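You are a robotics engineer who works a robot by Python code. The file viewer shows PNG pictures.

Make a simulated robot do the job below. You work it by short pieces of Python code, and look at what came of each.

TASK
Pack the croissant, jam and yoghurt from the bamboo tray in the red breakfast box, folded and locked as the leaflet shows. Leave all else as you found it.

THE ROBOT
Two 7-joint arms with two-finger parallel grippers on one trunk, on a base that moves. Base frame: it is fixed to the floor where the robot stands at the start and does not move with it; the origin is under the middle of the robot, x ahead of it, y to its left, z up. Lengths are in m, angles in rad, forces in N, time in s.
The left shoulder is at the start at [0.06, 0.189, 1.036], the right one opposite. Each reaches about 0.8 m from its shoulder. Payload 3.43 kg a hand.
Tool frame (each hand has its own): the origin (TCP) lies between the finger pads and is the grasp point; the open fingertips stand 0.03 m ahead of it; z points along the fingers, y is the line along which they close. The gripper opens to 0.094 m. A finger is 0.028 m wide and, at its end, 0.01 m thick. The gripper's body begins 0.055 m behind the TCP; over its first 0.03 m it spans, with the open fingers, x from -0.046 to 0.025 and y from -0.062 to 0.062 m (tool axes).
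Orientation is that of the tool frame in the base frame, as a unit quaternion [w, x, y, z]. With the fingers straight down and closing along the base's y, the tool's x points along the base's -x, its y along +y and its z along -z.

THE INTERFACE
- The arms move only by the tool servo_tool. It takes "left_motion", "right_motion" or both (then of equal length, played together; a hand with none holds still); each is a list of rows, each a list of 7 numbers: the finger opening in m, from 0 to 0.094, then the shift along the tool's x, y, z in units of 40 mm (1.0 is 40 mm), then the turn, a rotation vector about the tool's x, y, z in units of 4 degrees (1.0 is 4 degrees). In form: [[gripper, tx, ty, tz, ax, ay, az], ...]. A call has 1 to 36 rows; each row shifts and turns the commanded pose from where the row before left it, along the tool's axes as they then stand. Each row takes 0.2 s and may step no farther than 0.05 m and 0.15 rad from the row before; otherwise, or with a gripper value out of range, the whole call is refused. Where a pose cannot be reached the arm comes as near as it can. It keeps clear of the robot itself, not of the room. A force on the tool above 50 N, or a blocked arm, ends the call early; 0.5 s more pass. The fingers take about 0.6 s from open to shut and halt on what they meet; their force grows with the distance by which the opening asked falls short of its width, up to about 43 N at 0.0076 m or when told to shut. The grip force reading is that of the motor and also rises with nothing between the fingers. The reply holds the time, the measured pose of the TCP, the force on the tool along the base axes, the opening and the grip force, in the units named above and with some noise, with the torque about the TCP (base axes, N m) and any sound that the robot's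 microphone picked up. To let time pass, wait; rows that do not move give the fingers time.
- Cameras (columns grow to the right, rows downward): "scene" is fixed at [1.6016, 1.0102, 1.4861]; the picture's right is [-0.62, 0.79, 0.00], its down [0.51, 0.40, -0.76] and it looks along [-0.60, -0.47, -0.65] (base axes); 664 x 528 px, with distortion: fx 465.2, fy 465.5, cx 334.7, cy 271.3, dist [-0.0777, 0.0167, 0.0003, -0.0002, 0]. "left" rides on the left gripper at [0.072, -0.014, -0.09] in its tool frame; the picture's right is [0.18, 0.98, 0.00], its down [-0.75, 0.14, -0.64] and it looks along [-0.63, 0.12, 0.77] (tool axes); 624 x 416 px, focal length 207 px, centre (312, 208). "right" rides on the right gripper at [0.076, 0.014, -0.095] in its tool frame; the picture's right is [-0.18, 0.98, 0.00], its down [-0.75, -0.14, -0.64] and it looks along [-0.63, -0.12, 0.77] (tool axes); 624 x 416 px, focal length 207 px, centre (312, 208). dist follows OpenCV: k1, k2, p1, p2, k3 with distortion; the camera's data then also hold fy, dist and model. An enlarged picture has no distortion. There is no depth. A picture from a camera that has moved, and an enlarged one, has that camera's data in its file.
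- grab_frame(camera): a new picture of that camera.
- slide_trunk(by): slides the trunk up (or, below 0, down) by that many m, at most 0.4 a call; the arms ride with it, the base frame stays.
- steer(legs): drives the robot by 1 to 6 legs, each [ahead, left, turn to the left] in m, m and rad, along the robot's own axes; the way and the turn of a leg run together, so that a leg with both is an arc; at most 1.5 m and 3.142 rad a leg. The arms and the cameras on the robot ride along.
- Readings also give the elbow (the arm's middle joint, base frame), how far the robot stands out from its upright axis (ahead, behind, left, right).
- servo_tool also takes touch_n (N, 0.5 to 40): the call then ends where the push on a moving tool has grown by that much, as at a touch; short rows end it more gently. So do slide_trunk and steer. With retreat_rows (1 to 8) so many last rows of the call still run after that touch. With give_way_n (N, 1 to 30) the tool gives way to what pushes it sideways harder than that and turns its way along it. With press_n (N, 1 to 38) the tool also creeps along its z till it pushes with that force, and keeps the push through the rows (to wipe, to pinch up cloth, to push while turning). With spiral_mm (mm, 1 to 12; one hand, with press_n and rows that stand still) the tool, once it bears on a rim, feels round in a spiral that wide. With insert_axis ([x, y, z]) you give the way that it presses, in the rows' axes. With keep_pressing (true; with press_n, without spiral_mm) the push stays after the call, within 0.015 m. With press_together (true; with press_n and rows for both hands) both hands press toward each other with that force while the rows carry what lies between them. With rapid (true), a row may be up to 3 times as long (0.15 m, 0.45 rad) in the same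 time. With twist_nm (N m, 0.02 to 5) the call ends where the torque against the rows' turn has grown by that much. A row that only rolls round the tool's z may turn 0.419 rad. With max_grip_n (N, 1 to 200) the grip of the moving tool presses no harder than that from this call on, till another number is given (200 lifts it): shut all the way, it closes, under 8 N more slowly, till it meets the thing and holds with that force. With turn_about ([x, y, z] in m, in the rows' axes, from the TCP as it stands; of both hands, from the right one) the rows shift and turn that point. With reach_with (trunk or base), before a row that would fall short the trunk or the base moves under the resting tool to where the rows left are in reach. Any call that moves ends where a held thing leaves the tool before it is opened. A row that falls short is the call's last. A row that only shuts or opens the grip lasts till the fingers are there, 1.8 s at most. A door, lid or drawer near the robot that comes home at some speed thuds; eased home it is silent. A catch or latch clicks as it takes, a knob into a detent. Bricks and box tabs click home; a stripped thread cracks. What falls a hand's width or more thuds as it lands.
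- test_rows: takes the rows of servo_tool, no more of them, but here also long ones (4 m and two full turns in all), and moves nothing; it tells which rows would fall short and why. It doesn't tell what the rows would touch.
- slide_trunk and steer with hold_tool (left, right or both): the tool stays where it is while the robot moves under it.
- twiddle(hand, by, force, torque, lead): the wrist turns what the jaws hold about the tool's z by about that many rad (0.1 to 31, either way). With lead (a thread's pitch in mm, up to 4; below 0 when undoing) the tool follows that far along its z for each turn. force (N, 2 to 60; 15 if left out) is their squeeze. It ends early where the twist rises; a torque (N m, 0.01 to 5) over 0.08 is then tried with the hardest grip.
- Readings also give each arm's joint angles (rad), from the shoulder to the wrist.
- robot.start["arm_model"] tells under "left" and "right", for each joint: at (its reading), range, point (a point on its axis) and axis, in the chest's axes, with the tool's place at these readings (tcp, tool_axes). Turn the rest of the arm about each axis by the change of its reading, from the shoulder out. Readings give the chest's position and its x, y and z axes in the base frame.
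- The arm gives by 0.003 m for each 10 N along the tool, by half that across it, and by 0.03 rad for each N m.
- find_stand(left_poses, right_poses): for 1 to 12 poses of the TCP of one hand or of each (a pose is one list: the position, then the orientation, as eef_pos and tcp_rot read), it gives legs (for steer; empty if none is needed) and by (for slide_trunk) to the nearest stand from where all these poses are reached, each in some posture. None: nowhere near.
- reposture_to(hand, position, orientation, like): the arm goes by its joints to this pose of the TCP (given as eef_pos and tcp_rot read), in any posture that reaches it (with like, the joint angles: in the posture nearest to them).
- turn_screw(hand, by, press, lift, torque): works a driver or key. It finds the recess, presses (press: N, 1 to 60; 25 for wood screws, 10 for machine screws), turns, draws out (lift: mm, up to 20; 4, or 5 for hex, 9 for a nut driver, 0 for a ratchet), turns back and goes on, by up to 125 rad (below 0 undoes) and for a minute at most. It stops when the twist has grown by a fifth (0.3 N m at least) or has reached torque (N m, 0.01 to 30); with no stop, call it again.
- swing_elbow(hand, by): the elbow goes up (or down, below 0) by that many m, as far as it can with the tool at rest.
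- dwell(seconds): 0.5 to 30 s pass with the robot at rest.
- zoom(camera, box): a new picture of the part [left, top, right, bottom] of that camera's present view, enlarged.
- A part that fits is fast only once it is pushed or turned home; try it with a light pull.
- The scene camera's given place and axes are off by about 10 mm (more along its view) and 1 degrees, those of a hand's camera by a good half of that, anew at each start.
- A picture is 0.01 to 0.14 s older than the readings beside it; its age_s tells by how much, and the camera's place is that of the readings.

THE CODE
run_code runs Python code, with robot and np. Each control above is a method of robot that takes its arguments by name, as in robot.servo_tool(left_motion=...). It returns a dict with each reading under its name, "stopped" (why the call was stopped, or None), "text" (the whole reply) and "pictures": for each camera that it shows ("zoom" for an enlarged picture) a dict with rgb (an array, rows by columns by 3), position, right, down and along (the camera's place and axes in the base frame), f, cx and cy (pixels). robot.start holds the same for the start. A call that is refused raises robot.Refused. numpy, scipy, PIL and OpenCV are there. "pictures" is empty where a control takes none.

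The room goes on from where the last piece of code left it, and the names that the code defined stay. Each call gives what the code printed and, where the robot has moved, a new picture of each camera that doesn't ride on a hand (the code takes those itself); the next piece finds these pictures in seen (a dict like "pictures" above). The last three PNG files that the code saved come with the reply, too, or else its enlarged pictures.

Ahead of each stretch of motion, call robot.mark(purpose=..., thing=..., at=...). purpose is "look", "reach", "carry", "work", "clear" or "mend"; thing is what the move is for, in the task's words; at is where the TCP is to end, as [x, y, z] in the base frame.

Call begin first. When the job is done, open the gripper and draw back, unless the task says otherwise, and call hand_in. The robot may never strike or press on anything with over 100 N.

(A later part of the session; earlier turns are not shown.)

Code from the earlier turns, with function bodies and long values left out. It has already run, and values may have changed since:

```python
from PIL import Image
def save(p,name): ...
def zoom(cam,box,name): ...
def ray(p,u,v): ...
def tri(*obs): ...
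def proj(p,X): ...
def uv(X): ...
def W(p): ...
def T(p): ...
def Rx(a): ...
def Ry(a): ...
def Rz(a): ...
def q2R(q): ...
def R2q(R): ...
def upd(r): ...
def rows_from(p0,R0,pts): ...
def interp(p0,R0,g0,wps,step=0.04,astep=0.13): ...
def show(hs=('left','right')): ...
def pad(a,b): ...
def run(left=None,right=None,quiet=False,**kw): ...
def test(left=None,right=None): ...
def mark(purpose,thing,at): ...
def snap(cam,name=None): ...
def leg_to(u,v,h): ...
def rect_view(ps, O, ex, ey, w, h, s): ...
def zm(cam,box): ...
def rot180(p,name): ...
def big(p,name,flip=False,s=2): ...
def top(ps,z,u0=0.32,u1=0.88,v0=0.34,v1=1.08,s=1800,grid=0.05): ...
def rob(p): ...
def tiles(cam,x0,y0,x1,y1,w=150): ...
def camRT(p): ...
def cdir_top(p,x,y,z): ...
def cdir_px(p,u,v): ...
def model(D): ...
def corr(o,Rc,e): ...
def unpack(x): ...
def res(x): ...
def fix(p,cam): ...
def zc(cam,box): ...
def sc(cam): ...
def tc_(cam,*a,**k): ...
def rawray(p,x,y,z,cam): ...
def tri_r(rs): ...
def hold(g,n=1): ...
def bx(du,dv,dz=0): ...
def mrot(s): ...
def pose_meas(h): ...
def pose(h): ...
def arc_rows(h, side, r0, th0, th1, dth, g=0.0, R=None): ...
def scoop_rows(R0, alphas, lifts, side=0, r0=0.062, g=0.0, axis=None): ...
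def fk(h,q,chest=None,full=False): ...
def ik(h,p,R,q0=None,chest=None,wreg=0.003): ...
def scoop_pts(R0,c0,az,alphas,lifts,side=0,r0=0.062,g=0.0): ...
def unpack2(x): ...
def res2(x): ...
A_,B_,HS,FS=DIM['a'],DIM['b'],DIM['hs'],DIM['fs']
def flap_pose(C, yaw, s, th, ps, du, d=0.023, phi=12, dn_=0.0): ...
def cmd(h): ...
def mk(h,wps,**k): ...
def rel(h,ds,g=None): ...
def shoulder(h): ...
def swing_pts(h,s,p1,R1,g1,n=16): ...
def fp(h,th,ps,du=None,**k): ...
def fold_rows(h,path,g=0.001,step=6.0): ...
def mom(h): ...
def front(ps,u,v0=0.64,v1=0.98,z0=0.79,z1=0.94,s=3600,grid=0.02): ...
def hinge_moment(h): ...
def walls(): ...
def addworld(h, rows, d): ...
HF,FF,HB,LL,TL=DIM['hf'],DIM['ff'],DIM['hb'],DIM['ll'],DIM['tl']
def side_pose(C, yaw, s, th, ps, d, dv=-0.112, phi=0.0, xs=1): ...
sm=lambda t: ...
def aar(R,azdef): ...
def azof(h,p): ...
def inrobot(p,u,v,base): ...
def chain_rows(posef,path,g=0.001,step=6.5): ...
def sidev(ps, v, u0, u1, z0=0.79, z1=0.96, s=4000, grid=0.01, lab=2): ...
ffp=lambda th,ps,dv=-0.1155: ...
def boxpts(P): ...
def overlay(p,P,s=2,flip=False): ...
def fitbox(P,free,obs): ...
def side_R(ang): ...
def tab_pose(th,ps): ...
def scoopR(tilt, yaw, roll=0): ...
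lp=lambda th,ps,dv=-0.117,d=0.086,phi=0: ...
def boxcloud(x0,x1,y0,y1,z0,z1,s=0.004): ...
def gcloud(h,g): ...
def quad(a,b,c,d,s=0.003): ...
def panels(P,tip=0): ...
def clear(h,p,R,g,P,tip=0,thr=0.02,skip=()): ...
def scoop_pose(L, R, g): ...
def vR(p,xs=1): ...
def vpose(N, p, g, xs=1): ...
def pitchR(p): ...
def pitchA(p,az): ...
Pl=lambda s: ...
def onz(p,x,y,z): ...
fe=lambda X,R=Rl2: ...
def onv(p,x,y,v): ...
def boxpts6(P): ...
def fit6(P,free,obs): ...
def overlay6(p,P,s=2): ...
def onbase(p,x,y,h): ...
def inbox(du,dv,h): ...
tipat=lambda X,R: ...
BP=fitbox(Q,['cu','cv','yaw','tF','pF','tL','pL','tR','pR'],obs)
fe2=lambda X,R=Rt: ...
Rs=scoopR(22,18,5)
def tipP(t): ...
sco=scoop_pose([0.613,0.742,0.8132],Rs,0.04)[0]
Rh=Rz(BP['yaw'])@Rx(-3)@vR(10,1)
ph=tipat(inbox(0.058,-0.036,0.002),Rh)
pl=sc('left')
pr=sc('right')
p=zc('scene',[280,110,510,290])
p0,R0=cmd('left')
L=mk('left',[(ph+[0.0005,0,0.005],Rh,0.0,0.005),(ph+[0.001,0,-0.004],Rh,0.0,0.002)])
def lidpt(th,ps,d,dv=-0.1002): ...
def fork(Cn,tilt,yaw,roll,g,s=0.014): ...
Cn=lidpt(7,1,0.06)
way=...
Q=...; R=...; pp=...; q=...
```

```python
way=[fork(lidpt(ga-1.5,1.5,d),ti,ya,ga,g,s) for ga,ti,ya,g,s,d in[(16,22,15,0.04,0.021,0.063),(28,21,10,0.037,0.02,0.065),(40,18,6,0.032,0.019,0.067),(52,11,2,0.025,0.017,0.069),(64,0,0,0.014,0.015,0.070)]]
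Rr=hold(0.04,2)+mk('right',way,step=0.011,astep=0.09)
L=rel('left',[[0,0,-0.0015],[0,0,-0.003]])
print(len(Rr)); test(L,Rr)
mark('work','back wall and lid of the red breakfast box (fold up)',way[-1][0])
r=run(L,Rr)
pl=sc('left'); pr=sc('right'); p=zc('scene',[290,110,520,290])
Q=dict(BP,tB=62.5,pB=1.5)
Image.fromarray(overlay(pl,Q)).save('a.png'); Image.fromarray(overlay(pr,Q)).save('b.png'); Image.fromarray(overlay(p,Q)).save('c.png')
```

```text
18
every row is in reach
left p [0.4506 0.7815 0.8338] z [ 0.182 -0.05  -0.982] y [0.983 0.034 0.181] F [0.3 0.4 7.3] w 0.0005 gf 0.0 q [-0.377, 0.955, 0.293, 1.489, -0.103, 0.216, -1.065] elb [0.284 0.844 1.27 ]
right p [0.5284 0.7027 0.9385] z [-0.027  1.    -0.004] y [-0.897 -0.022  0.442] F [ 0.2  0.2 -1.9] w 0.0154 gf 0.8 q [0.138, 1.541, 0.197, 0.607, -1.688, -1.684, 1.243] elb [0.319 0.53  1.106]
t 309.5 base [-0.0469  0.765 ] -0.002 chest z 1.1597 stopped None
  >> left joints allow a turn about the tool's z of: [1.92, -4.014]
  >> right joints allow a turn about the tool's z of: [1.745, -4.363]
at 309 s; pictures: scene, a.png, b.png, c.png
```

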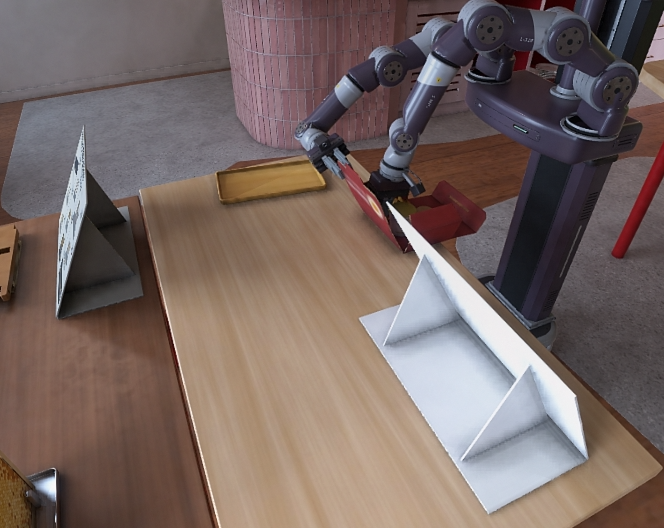

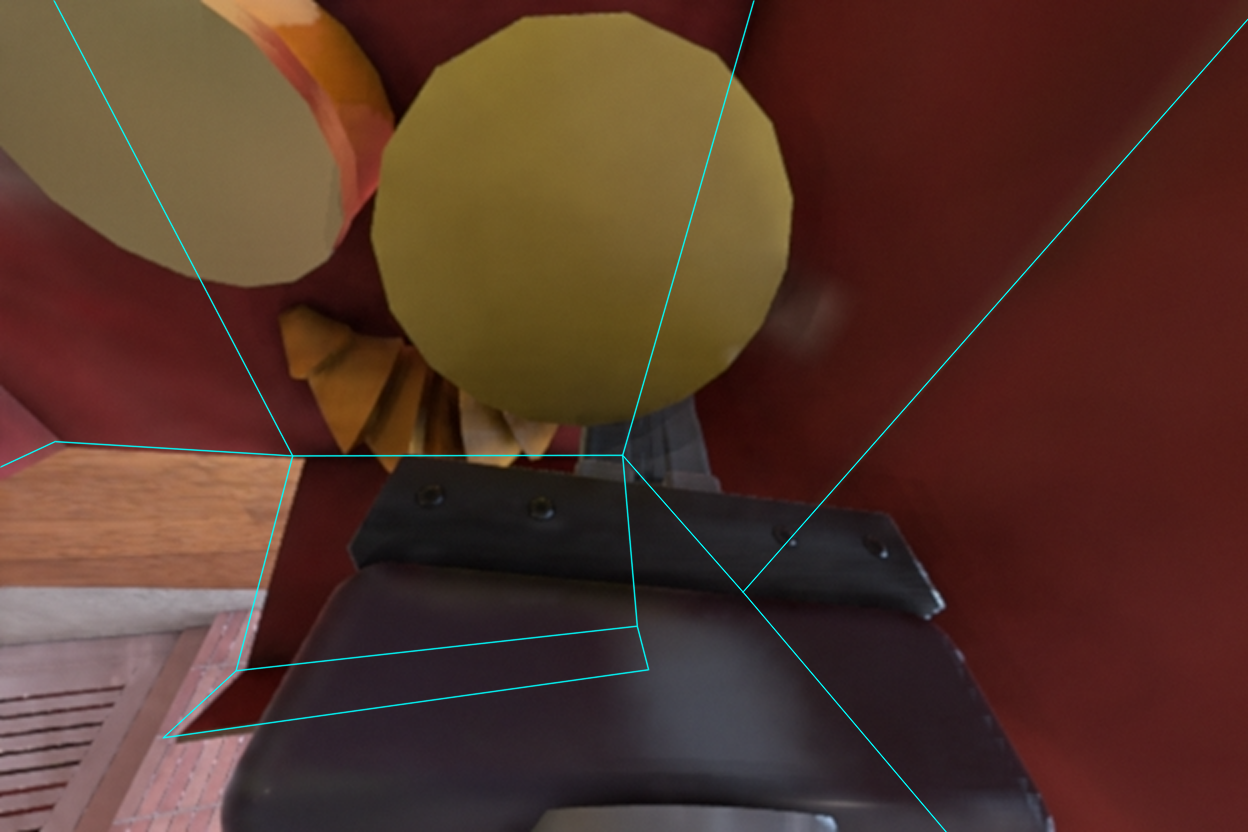

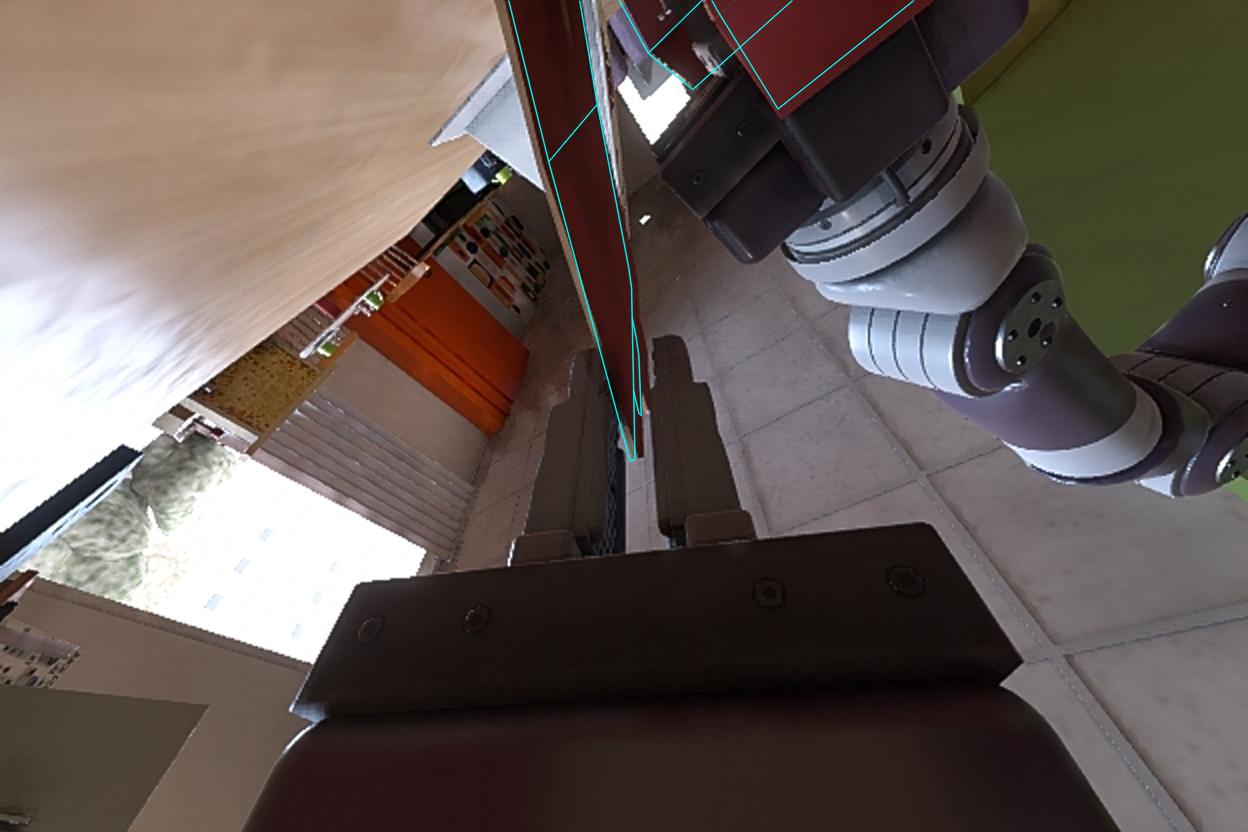

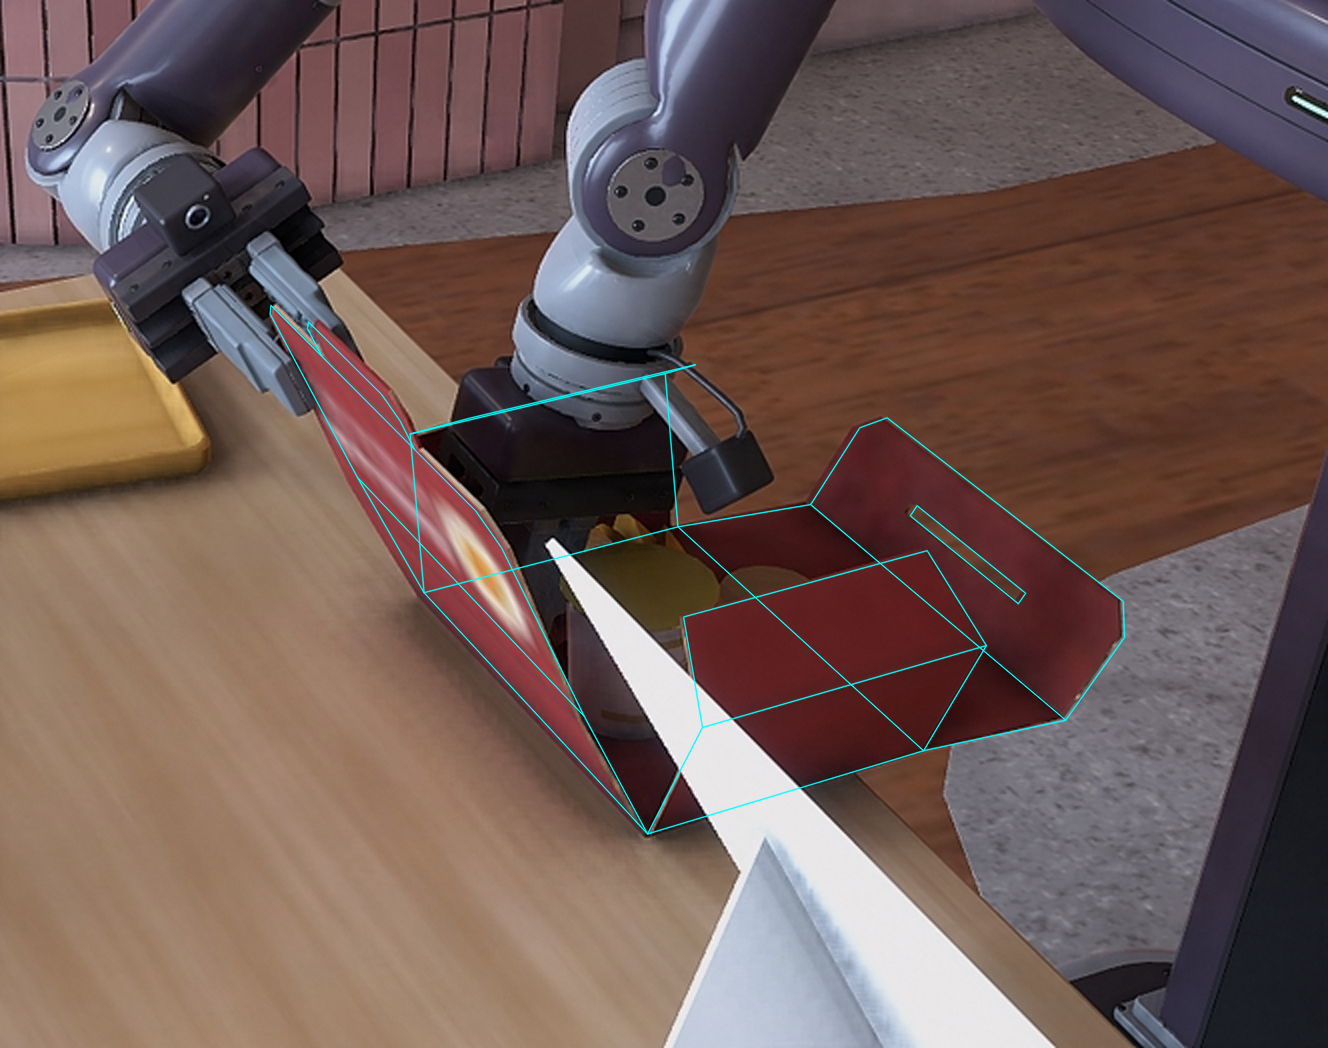

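```python
pz=zc('right',[250,130,370,250]); Image.fromarray(overlay(pz,Q,2)).save('a.png')
obs=[(p,2,{'lid1R':(271,315),'lid2R':(272,306),'BL':(648,834),'lid1L':(514,560),'lidcL':(578,716)}),(pr,2,{'lid1R':(629,459),'lidcR':(543,165),'tipBR':(780,112)})]
Q2=fitbox(Q,['cu','cv','tB','pB'],obs)
M=boxpts(Q2); pp,R=pose('right')
for k in('lidcR','lid1R','lid2R','BR'): print(k,M[k],'in tool',R.T@(M[k]-pp))
```

```text
{'cu': 0.3947, 'cv': 0.818, 'yaw': 1.5426, 'tL': 70.244, 'pL': 71.333, 'tR': 72.0761, 'pR': 74.0228, 'tF': -5.2916, 'pF': 64.5828, 'tB': 60.9978, 'pB': 4.1844, 'xB': 0} rms mm 1.29
lidcR [0.5055 0.7208 0.8713] in tool [ 0.0701 -0.0096  0.0189]
lid1R [0.547  0.7219 0.961 ] in tool [-0.0288 -0.0072  0.0186]
lid2R [0.5516 0.7337 0.9717] in tool [-0.0405 -0.0069  0.0303]
BR [0.4667 0.7197 0.8012] in tool [ 0.1501 -0.0057  0.0191]
at 309 s; pictures: a.png
```

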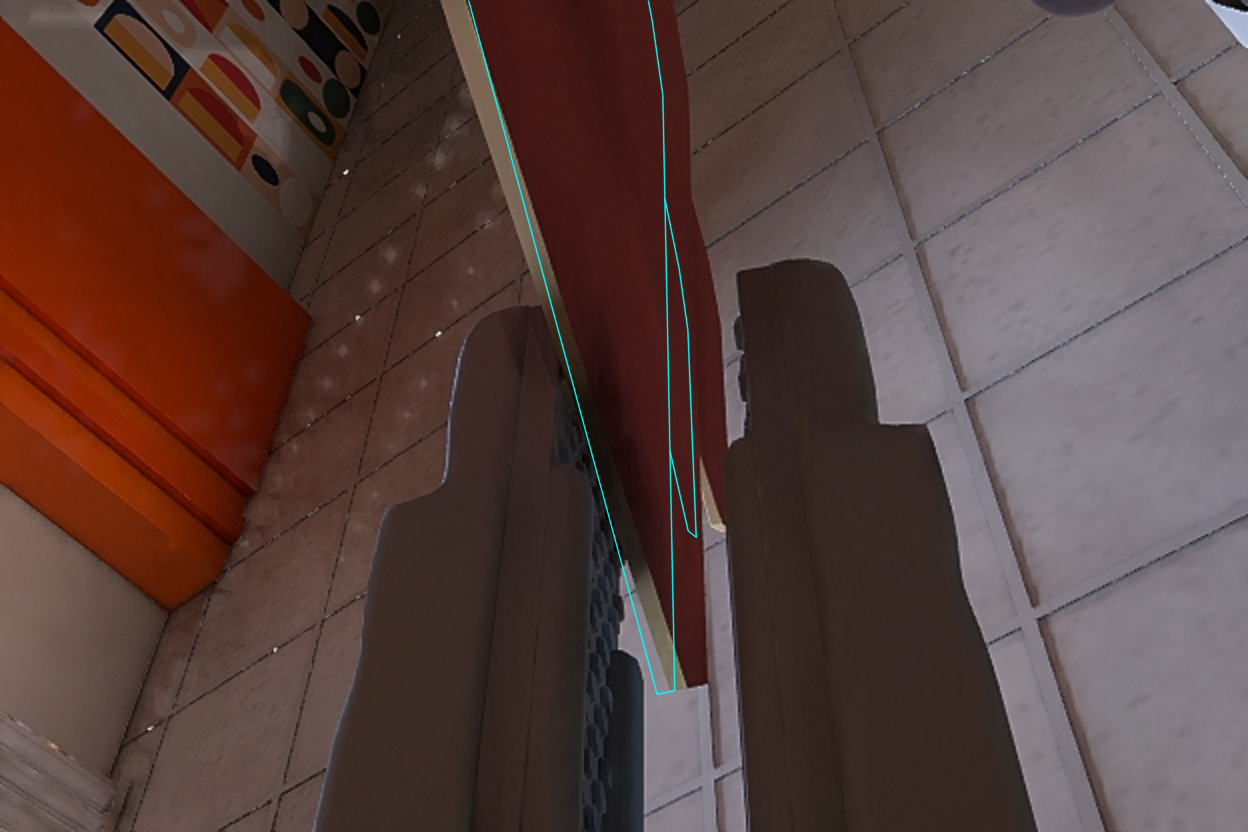

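```python
BP=dict(Q2)
p0,R0=cmd('right'); p0,R0=pose('right')
p1=p0+R0@np.array([0,-0.0062,0.002])
mark('reach','lid of the red breakfast box (pinch)',p1)
Rr=rows_from(p0,R0,[(p0+R0@np.array([0,-0.003,0.002]),R0,0.008),(p1,R0,0.002),(p1,R0,0.0)])
r=run(None,Rr,max_grip_n=20)
pr=sc('right'); pz=zc('right',[250,130,370,250]); p=zc('scene',[290,110,520,290])
Image.fromarray(overlay(pz,BP)).save('a.png'); Image.fromarray(overlay(p,BP)).save('c.png'); print(mom('right')); show(['left'])
```

```text
right p [0.5348 0.7065 0.9366] z [-0.028  1.     0.001] y [-0.896 -0.026  0.443] F [1.3 0.3 1.3] w 0.0009 gf 30.9 q [0.131, 1.593, 0.155, 0.56, -1.681, -1.688, 1.279] elb [0.317 0.531 1.097]
t 310.6 base [-0.0469  0.765 ] -0.002 chest z 1.1596 stopped None
  >> right joints allow a turn about the tool's z of: [1.745, -4.363]
[ 0.011 -0.085  0.05 ]
left p [0.4505 0.7813 0.8338] z [ 0.182 -0.05  -0.982] y [0.983 0.034 0.18 ] F [-0.7  0.3  7.5] w 0.0005 gf 0.0 q [-0.377, 0.955, 0.293, 1.489, -0.103, 0.216, -1.065] elb [0.284 0.844 1.27 ]
t 310.6 base [-0.0469  0.765 ] -0.002 chest z 1.1596 stopped None
at 311 s; pictures: scene, a.png, c.png
```

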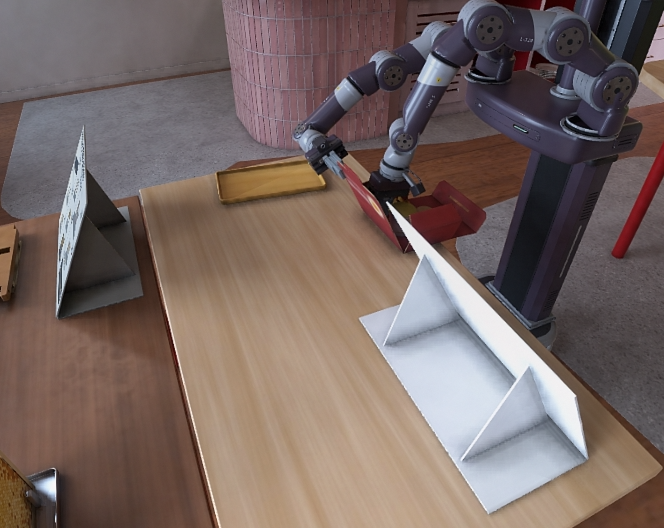

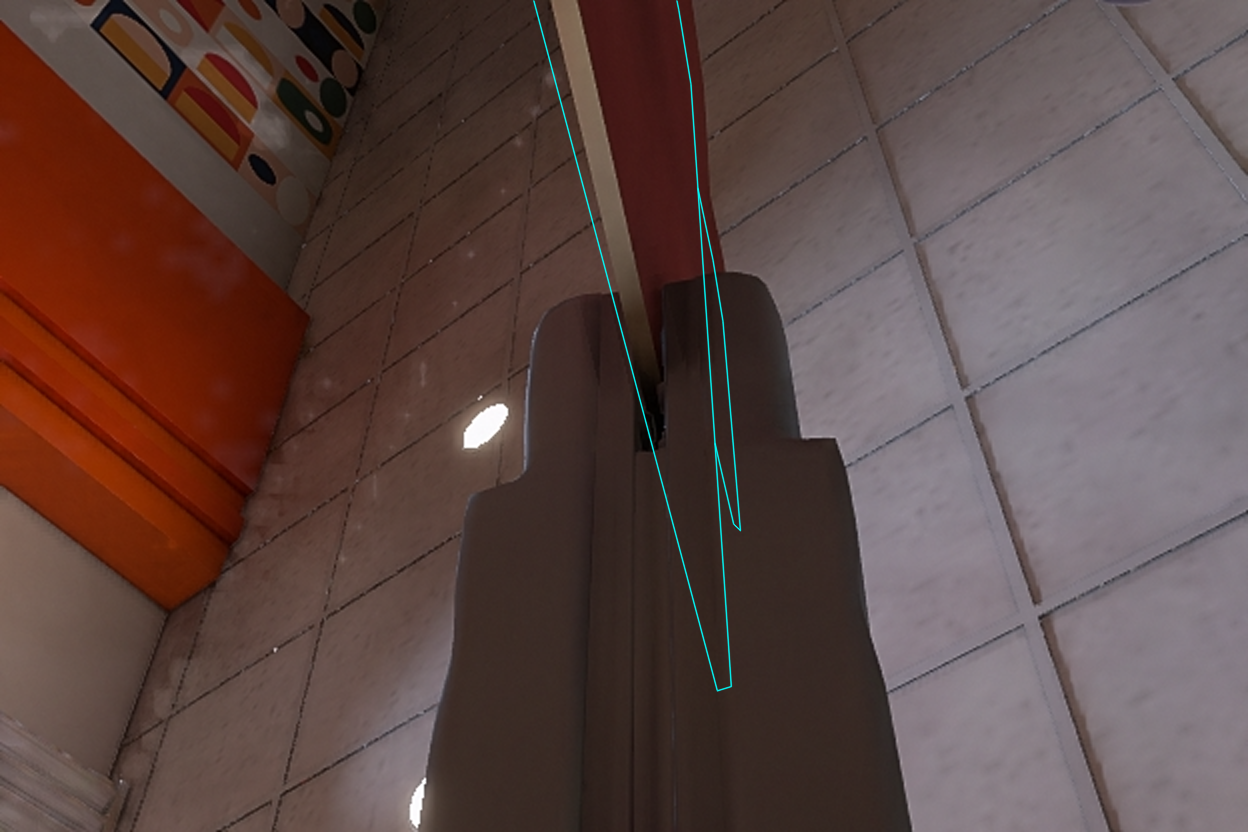

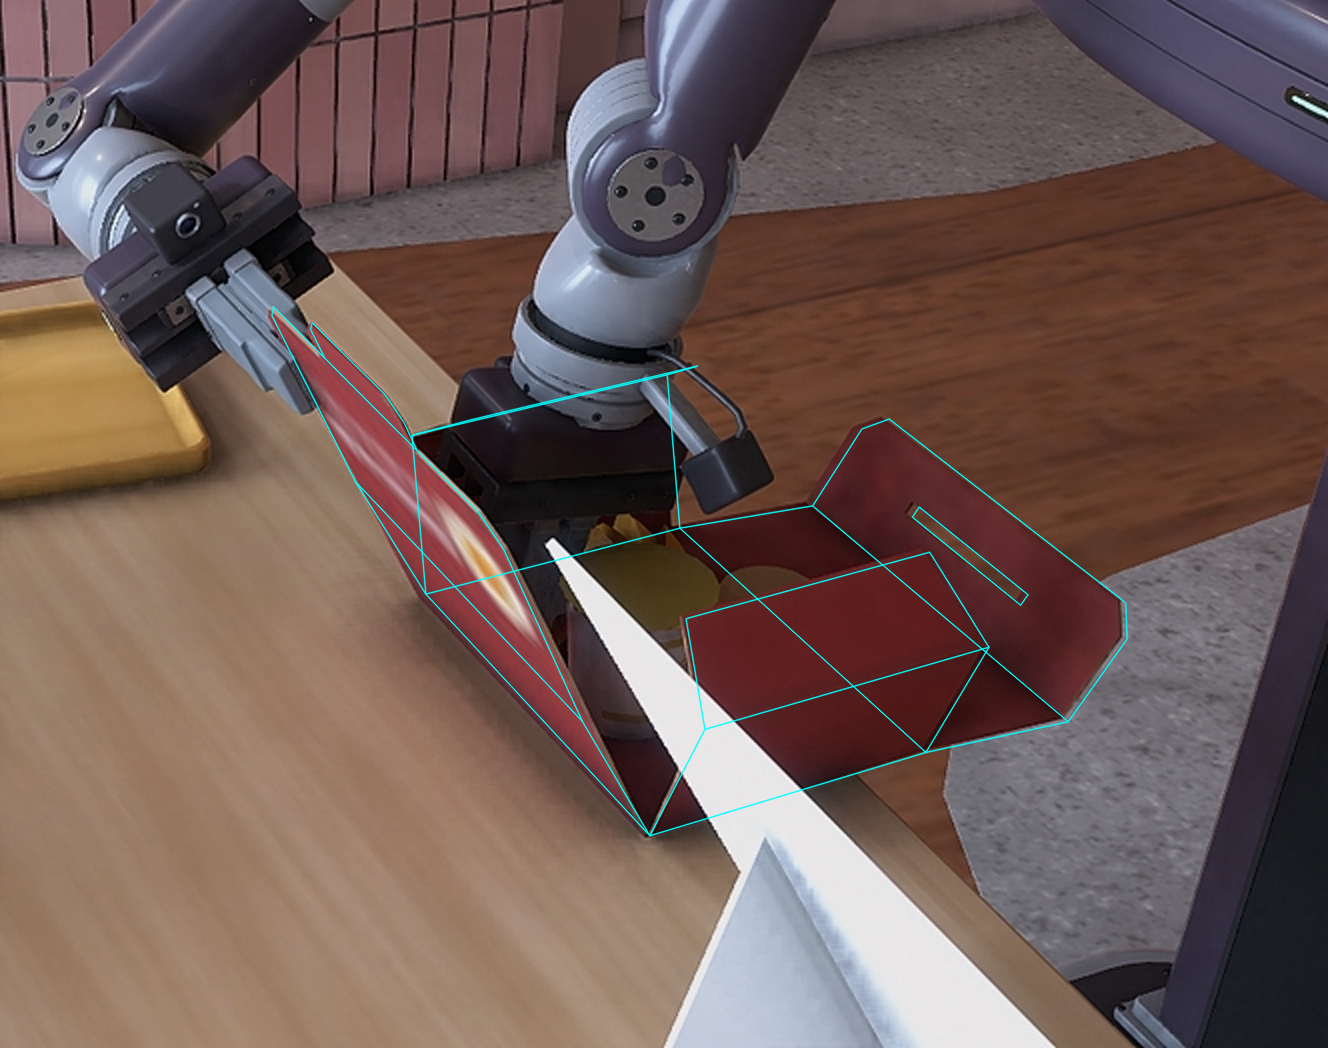

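```python
pp,R=pose('right'); DP=0.070
pb=Rz(-BP['yaw'])@(pp-np.array([BP['cu'],BP['cv'],0.8012])); print('TCP in box frame',pb)
ga=np.degrees(np.arctan2(-(Rz(-BP['yaw'])@R[:,0])[2],-(Rz(-BP['yaw'])@R[:,0])[0])); print('gamma',ga)
e2=lambda t:np.array([np.cos(np.radians(t)),np.sin(np.radians(t))])
cr=pb[[0,2]]-DP*e2(ga); print('crease dist',np.linalg.norm(cr-[A_,0]),'theta',np.degrees(np.arctan2(cr[1],cr[0]-A_)))
K=pb[[0,2]]+(LL-DP)*e2(ga); print('K',K)
def fing2(c,p):  # outline of the closed fingers; c = centre of the end face
    y=e2(p); z=e2(p-90); pts=[]
    for s in(1,-1):
        pts+=[(s*a,0) for a in np.linspace(0,0.006,13)]+[(s*(0.006+0.004*np.sin(a)),0.004-0.004*np.cos(a)) for a in np.linspace(0,np.pi/2,10)]
        pts+=[(s*0.010,h) for h in np.linspace(0.004,0.02,33)]+[(s*a,0.02) for a in np.linspace(0.01,0.016,7)]+[(s*0.016,h) for h in np.linspace(0.02,0.08,60)]
    P=np.array(pts); return c+P[:,:1]*y-P[:,1:]*z
def tabang(c,p,a0):
    P=fing2(c,p)-K; r=np.linalg.norm(P,axis=1); m=r<TL
    a=a0
    if m.any():
        an=(np.degrees(np.arctan2(P[m,1],P[m,0]))-ga+90)%360-90+np.degrees(0.0008/np.maximum(r[m],0.002)); a=max(a0,an.max())
    t=np.clip(P@e2(ga),-1,0); dl=np.linalg.norm(P-t[:,None]*e2(ga),axis=1).min()
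    return a,dl
path=[((0.030,0.022),28),((0.031,0.013),28),((0.022,0.0175),28),((0.014,0.021),29),((0.005,0.022),30),((-0.003,0.019),32),((-0.008,0.014),34),((-0.011,0.008),36),((-0.0125,0.002),37),((-0.0135,-0.002),38),((-0.0145,-0.004),38)]
for c,pi in path:
    print(c,pi,np.round(tabang(K+c,pi,0),4))
def lpose(c,pi,dv=-0.012):
    R=Rz(BP['yaw'])@vR(pi,1); X=np.array([BP['cu'],BP['cv'],0.8012])+Rz(BP['yaw'])@np.array([K[0]+c[0],dv,K[1]+c[1]]); return X-0.03*R[:,2],R
q=None
for c,pi in[((0.01,0.04),28),((0.028,0.032),28)]+path[::3]:
    q,e=ik('left',*lpose(c,pi),q0=q); print(c,lpose(c,pi)[0].round(3),q.round(2),round(e,4))
```

```text
TCP in box frame [ 0.1371 -0.1152  0.1354]
gamma 63.727614253754155
crease dist 0.08142246879955459 theta 63.17540220723002
K [0.155  0.1718]
(0.03, 0.022) 28 [0.     0.0282]
(0.031, 0.013) 28 [0.     0.0235]
(0.022, 0.0175) 28 [8.6171 0.0195]
(0.014, 0.021) 29 [25.4635  0.0186]
(0.005, 0.022) 30 [45.1907  0.0186]
(-0.003, 0.019) 32 [66.9974  0.0178]
(-0.008, 0.014) 34 [87.1518  0.0161]
(-0.011, 0.008) 36 [107.3272   0.0129]
(-0.0125, 0.002) 37 [125.7213   0.0094]
(-0.0135, -0.002) 38 [136.5788   0.0082]
(-0.0145, -0.004) 38 [140.5857   0.0082]
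(0.01, 0.04) [0.546 0.81  1.04 ] [-0.31  0.64  0.16  1.48 -0.39  0.42 -0.9 ] 0.0001
(0.028, 0.032) [0.564 0.811 1.032] [-0.3   0.71  0.14  1.41 -0.36  0.44 -0.95] 0.0
(0.03, 0.022) [0.566 0.811 1.022] [-0.3   0.73  0.15  1.4  -0.37  0.42 -0.94] 0.0
(0.014, 0.021) [0.549 0.81  1.02 ] [-0.31  0.66  0.2   1.47 -0.47  0.36 -0.82] 0.0
(-0.008, 0.014) [0.525 0.81  1.012] [-0.34  0.42  0.6   1.39 -0.88  0.27 -0.4 ] 0.0002
(-0.0135, -0.002) [0.518 0.809 0.995] [-0.36  0.24  0.99  1.18 -1.15  0.26 -0.12] 0.0002
at 311 s; pictures: none, as the robot has not moved
```

```python
path=[((0.029,0.022),20),((0.029,0.013),20),((0.021,0.0175),20),((0.013,0.020),20),((0.004,0.020),20),((-0.004,0.017),20),((-0.010,0.012),21),((-0.0135,0.006),21),((-0.016,0.0),22),((-0.018,-0.005),22),((-0.0192,-0.0085),22),((-0.020,-0.0105),22)]
for c,pi in path:
    print(c,pi,np.round(tabang(K+c,pi,0),4))
q=None
for c,pi in[((0.005,0.04),20),((0.026,0.033),20)]+path[::3]+path[-1:]:
    q,e=ik('left',*lpose(c,pi),q0=q); print(c,lpose(c,pi)[0].round(3),q.round(2),round(e,4))
p0,R0=cmd('left'); zz=R0[:,2]
pa=[(p0+[0,0,0.006],R0,0.0,0.006),(p0-zz*0.10,R0,0.0,0.028),(np.array([0.46,0.795,1.0]),Rz(1.5)@vR(14,1),0.0,0.035),lpose((0.0,0.04),20)+(0.0,0.035),lpose((0.024,0.035),20)+(0.0,0.02)]
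L=mk('left',pa); print(len(L)); test(L)
Qc=dict(BP,tB=63,pB=0.7)
for pp_,R_,g_ in interp(p0,R0,0.0,pa): print(pp_.round(3),[x for x in clear('left',pp_,R_,0.0,Qc,0,0.012) if x[1]!='table'])
```

```text
(0.029, 0.022) 20 [0.     0.0283]
(0.029, 0.013) 20 [0.     0.0225]
(0.021, 0.0175) 20 [6.6972 0.0198]
(0.013, 0.02) 20 [25.6952  0.0185]
(0.004, 0.02) 20 [46.809   0.0179]
(-0.004, 0.017) 20 [69.5024  0.0173]
(-0.01, 0.012) 21 [90.4128  0.0148]
(-0.0135, 0.006) 21 [108.6644   0.0111]
(-0.016, 0.0) 22 [124.615    0.0093]
(-0.018, -0.005) 22 [135.1001   0.0089]
(-0.0192, -0.0085) 22 [143.992    0.0084]
(-0.02, -0.0105) 22 [149.0227   0.0083]
(0.005, 0.04) [0.545 0.81  1.041] [-0.3   0.72  0.08  1.39 -0.19  0.62 -1.11] 0.0
(0.026, 0.033) [0.566 0.811 1.034] [-0.28  0.81  0.05  1.28 -0.17  0.66 -1.14] 0.0
(0.029, 0.022) [0.569 0.811 1.023] [-0.28  0.84  0.06  1.27 -0.17  0.65 -1.14] 0.0
(0.013, 0.02) [0.553 0.81  1.021] [-0.29  0.78  0.09  1.35 -0.19  0.6  -1.11] 0.0
(-0.01, 0.012) [0.529 0.81  1.013] [-0.31  0.7   0.14  1.47 -0.25  0.49 -1.03] 0.0
(-0.018, -0.005) [0.521 0.809 0.996] [-0.32  0.68  0.19  1.51 -0.32  0.41 -0.95] 0.0
(-0.02, -0.0105) [0.519 0.809 0.99 ] [-0.32  0.69  0.2   1.52 -0.33  0.4  -0.94] 0.0
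13
every row is in reach
[0.451 0.781 0.838] [('f+', 'back', 0.0031), ('f-', 'back', 0.0108), ('body', 'flapR', 0.0053)]
[0.446 0.782 0.861] []
[0.442 0.784 0.884] []
[0.437 0.785 0.907] []
[0.433 0.786 0.93 ] []
[0.442 0.789 0.953] []
[0.451 0.792 0.977] []
[0.46  0.795 1.   ] []
[0.487 0.8   1.014] []
[0.513 0.805 1.027] []
[0.54  0.81  1.041] []
[0.552 0.81  1.039] []
[0.564 0.811 1.036] []
at 311 s; pictures: scene
```

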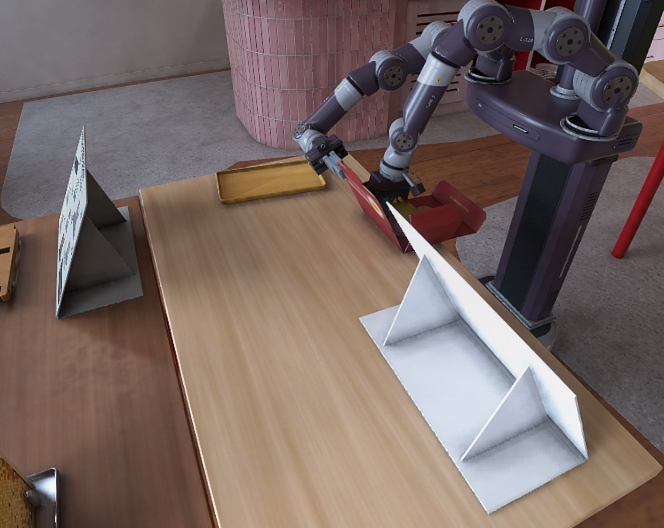

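```python
DV=-0.016
pa=[(p0+[0,0,0.006],R0,0.0,0.006),(p0-zz*0.10,R0,0.0,0.028),(np.array([0.46,0.795,1.0]),Rz(1.5)@vR(14,1),0.0,0.035),lpose((0.0,0.04),20,DV)+(0.0,0.035),lpose((0.024,0.035),20,DV)+(0.0,0.02),lpose((0.030,0.022),20,DV)+(0.0,0.01)]
mark('reach','tab of the lid',pa[-1][0])
r=run(mk('left',pa)); show(['right'])
Qc=dict(BP,tB=63,pB=0.7)
pl=sc('left'); p=zc('scene',[290,110,520,290])
Image.fromarray(overlay(pl,Qc)).save('a.png'); Image.fromarray(overlay(p,Qc)).save('c.png')
```

```text
left p [0.5715 0.8075 1.022 ] z [ 0.336  0.008 -0.942] y [0.941 0.028 0.336] F [-0.3 -0.7 -0.6] w 0.0005 gf 0.0 q [-0.286, 0.834, 0.072, 1.253, -0.169, 0.66, -1.134] elb [0.267 0.875 1.336]
t 314.1 base [-0.0469  0.765 ] -0.002 chest z 1.161 stopped None
  >> left joints allow a turn about the tool's z of: [1.745, -4.014]
right p [0.5344 0.7067 0.9359] z [-0.025  1.     0.003] y [-0.899 -0.024  0.438] F [ 0.4 -1.2 -0.5] w 0.0009 gf 30.2 q [0.131, 1.59, 0.159, 0.564, -1.677, -1.686, 1.272] elb [0.317 0.531 1.097]
t 314.1 base [-0.0469  0.765 ] -0.002 chest z 1.161 stopped None
at 314 s; pictures: scene, a.png, c.png
```

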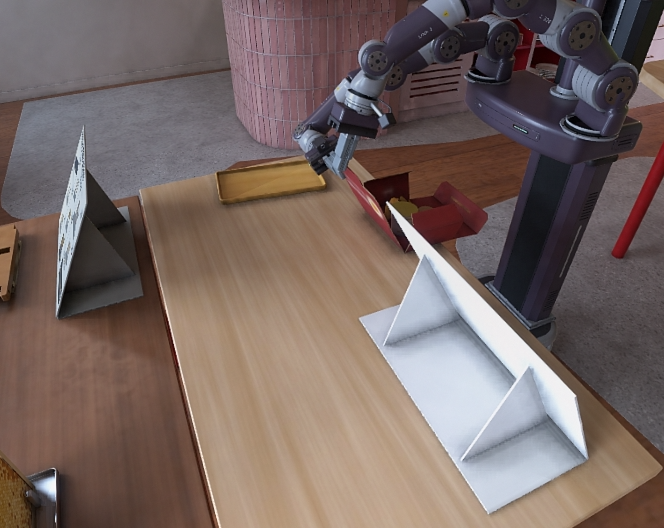

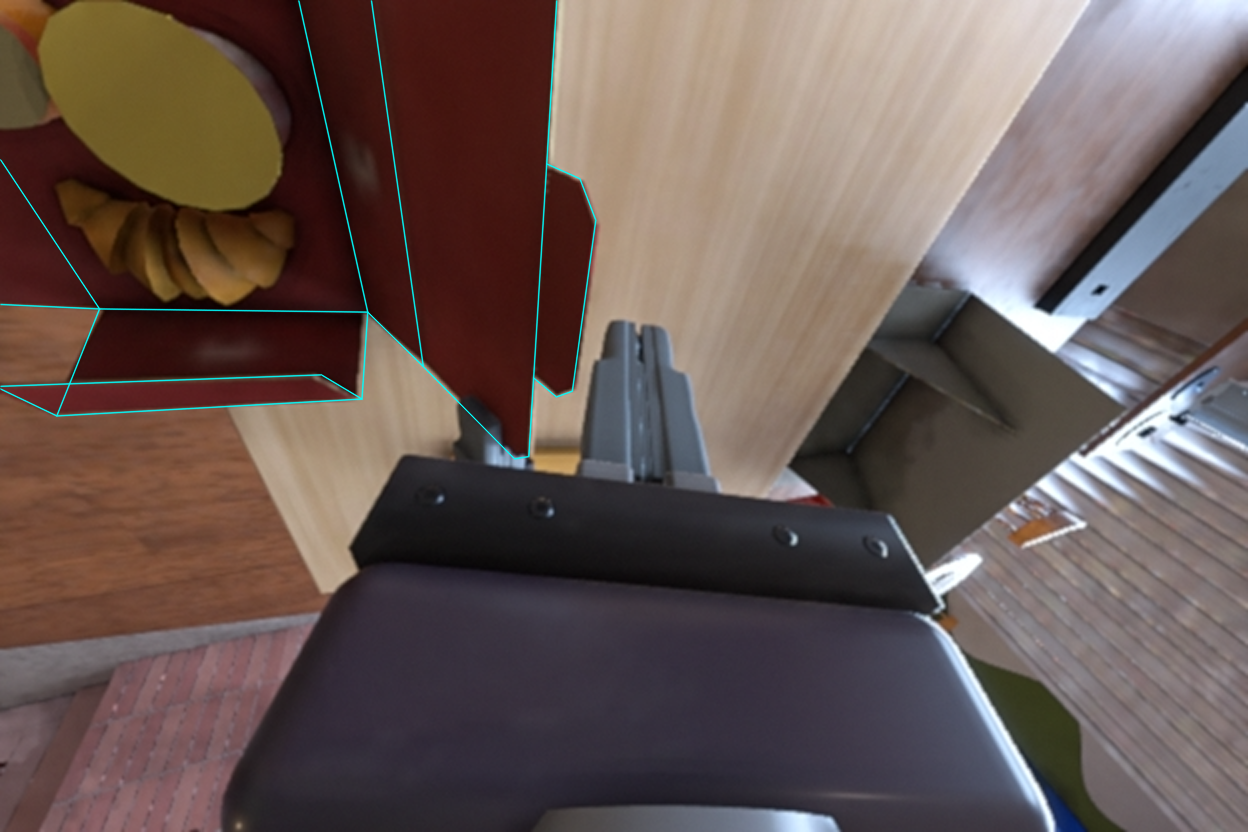

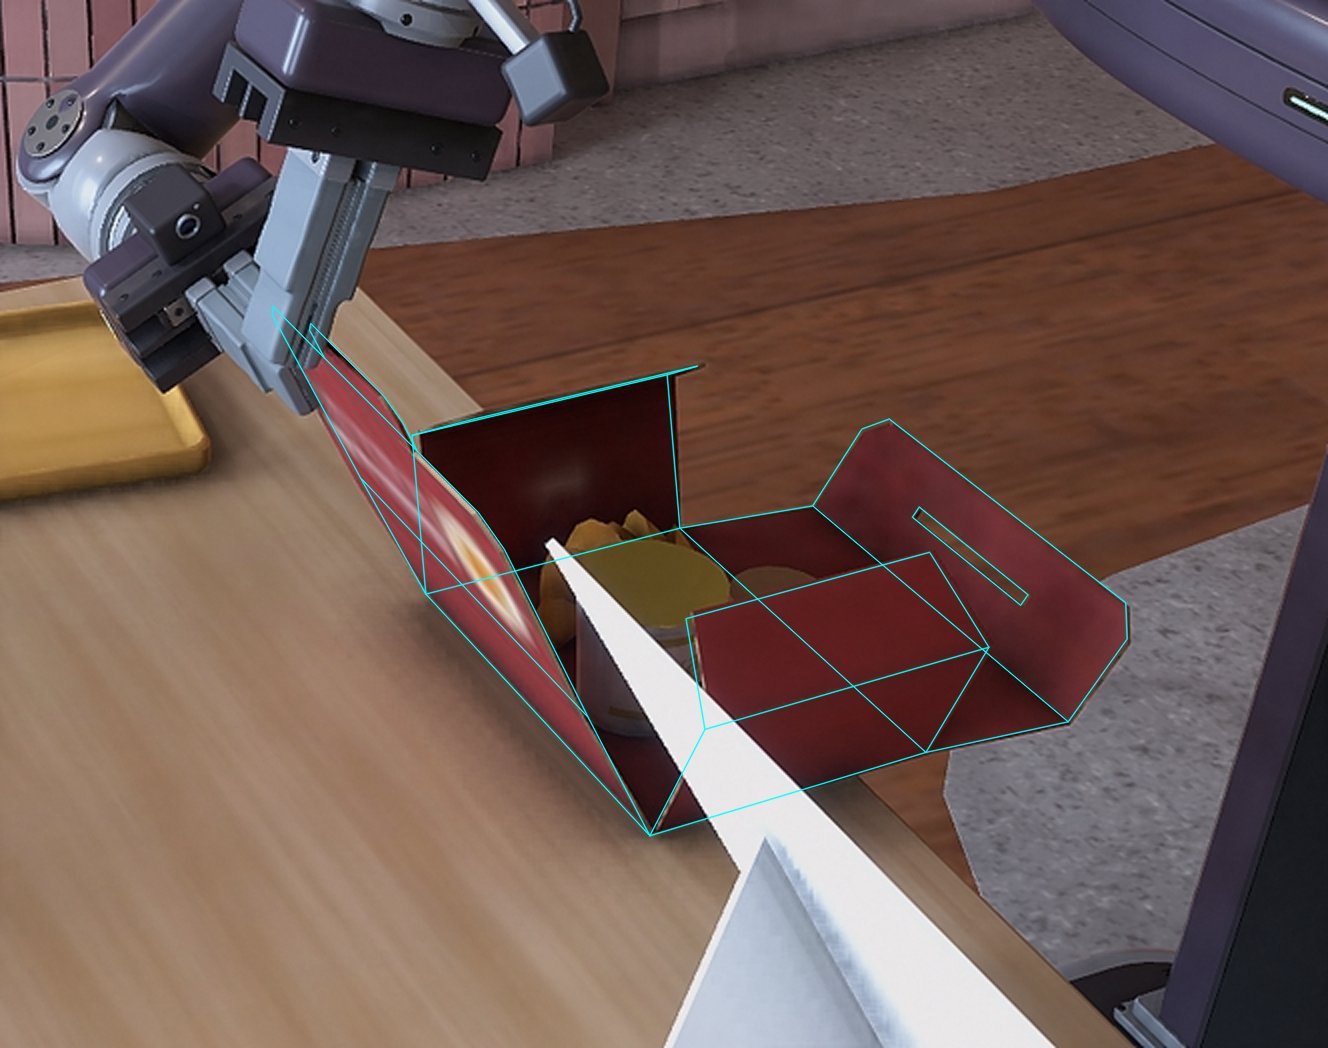

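```python
pa=[lpose(c,pi,DV)+(0.0,0.0055) for c,pi in path[1:10]]
mark('work','tab of the lid (fold)',pa[-1][0])
r=run(mk('left',pa)); show(['right'])
Qc=dict(BP,tB=63,pB=0.7,xB=135)
pl=sc('left'); p=zc('scene',[310,130,410,210]); pr=zc('right',[270,60,420,210])
Image.fromarray(overlay(pl,Qc)).save('a.png'); Image.fromarray(overlay(p,Qc)).save('c.png'); Image.fromarray(overlay(pr,Qc)).save('b.png')
```

```text
left p [0.5196 0.8045 0.9948] z [ 0.373  0.015 -0.928] y [0.927 0.027 0.373] F [0.9 0.4 1.2] w 0.0005 gf 0.0 q [-0.333, 0.668, 0.213, 1.506, -0.347, 0.415, -0.913] elb [0.241 0.87  1.357]
t 317.9 base [-0.0469  0.765 ] -0.002 chest z 1.161 stopped None
  >> left joints allow a turn about the tool's z of: [2.094, -4.014]
right p [0.5344 0.7074 0.9356] z [-0.029  1.    -0.001] y [-0.9   -0.026  0.436] F [ 0.3 -1.9  0. ] w 0.0009 gf 29.9 q [0.131, 1.593, 0.157, 0.56, -1.681, -1.688, 1.274] elb [0.317 0.531 1.097]
t 317.9 base [-0.0469  0.765 ] -0.002 chest z 1.161 stopped None
at 318 s; pictures: scene, a.png, c.png, b.png
```

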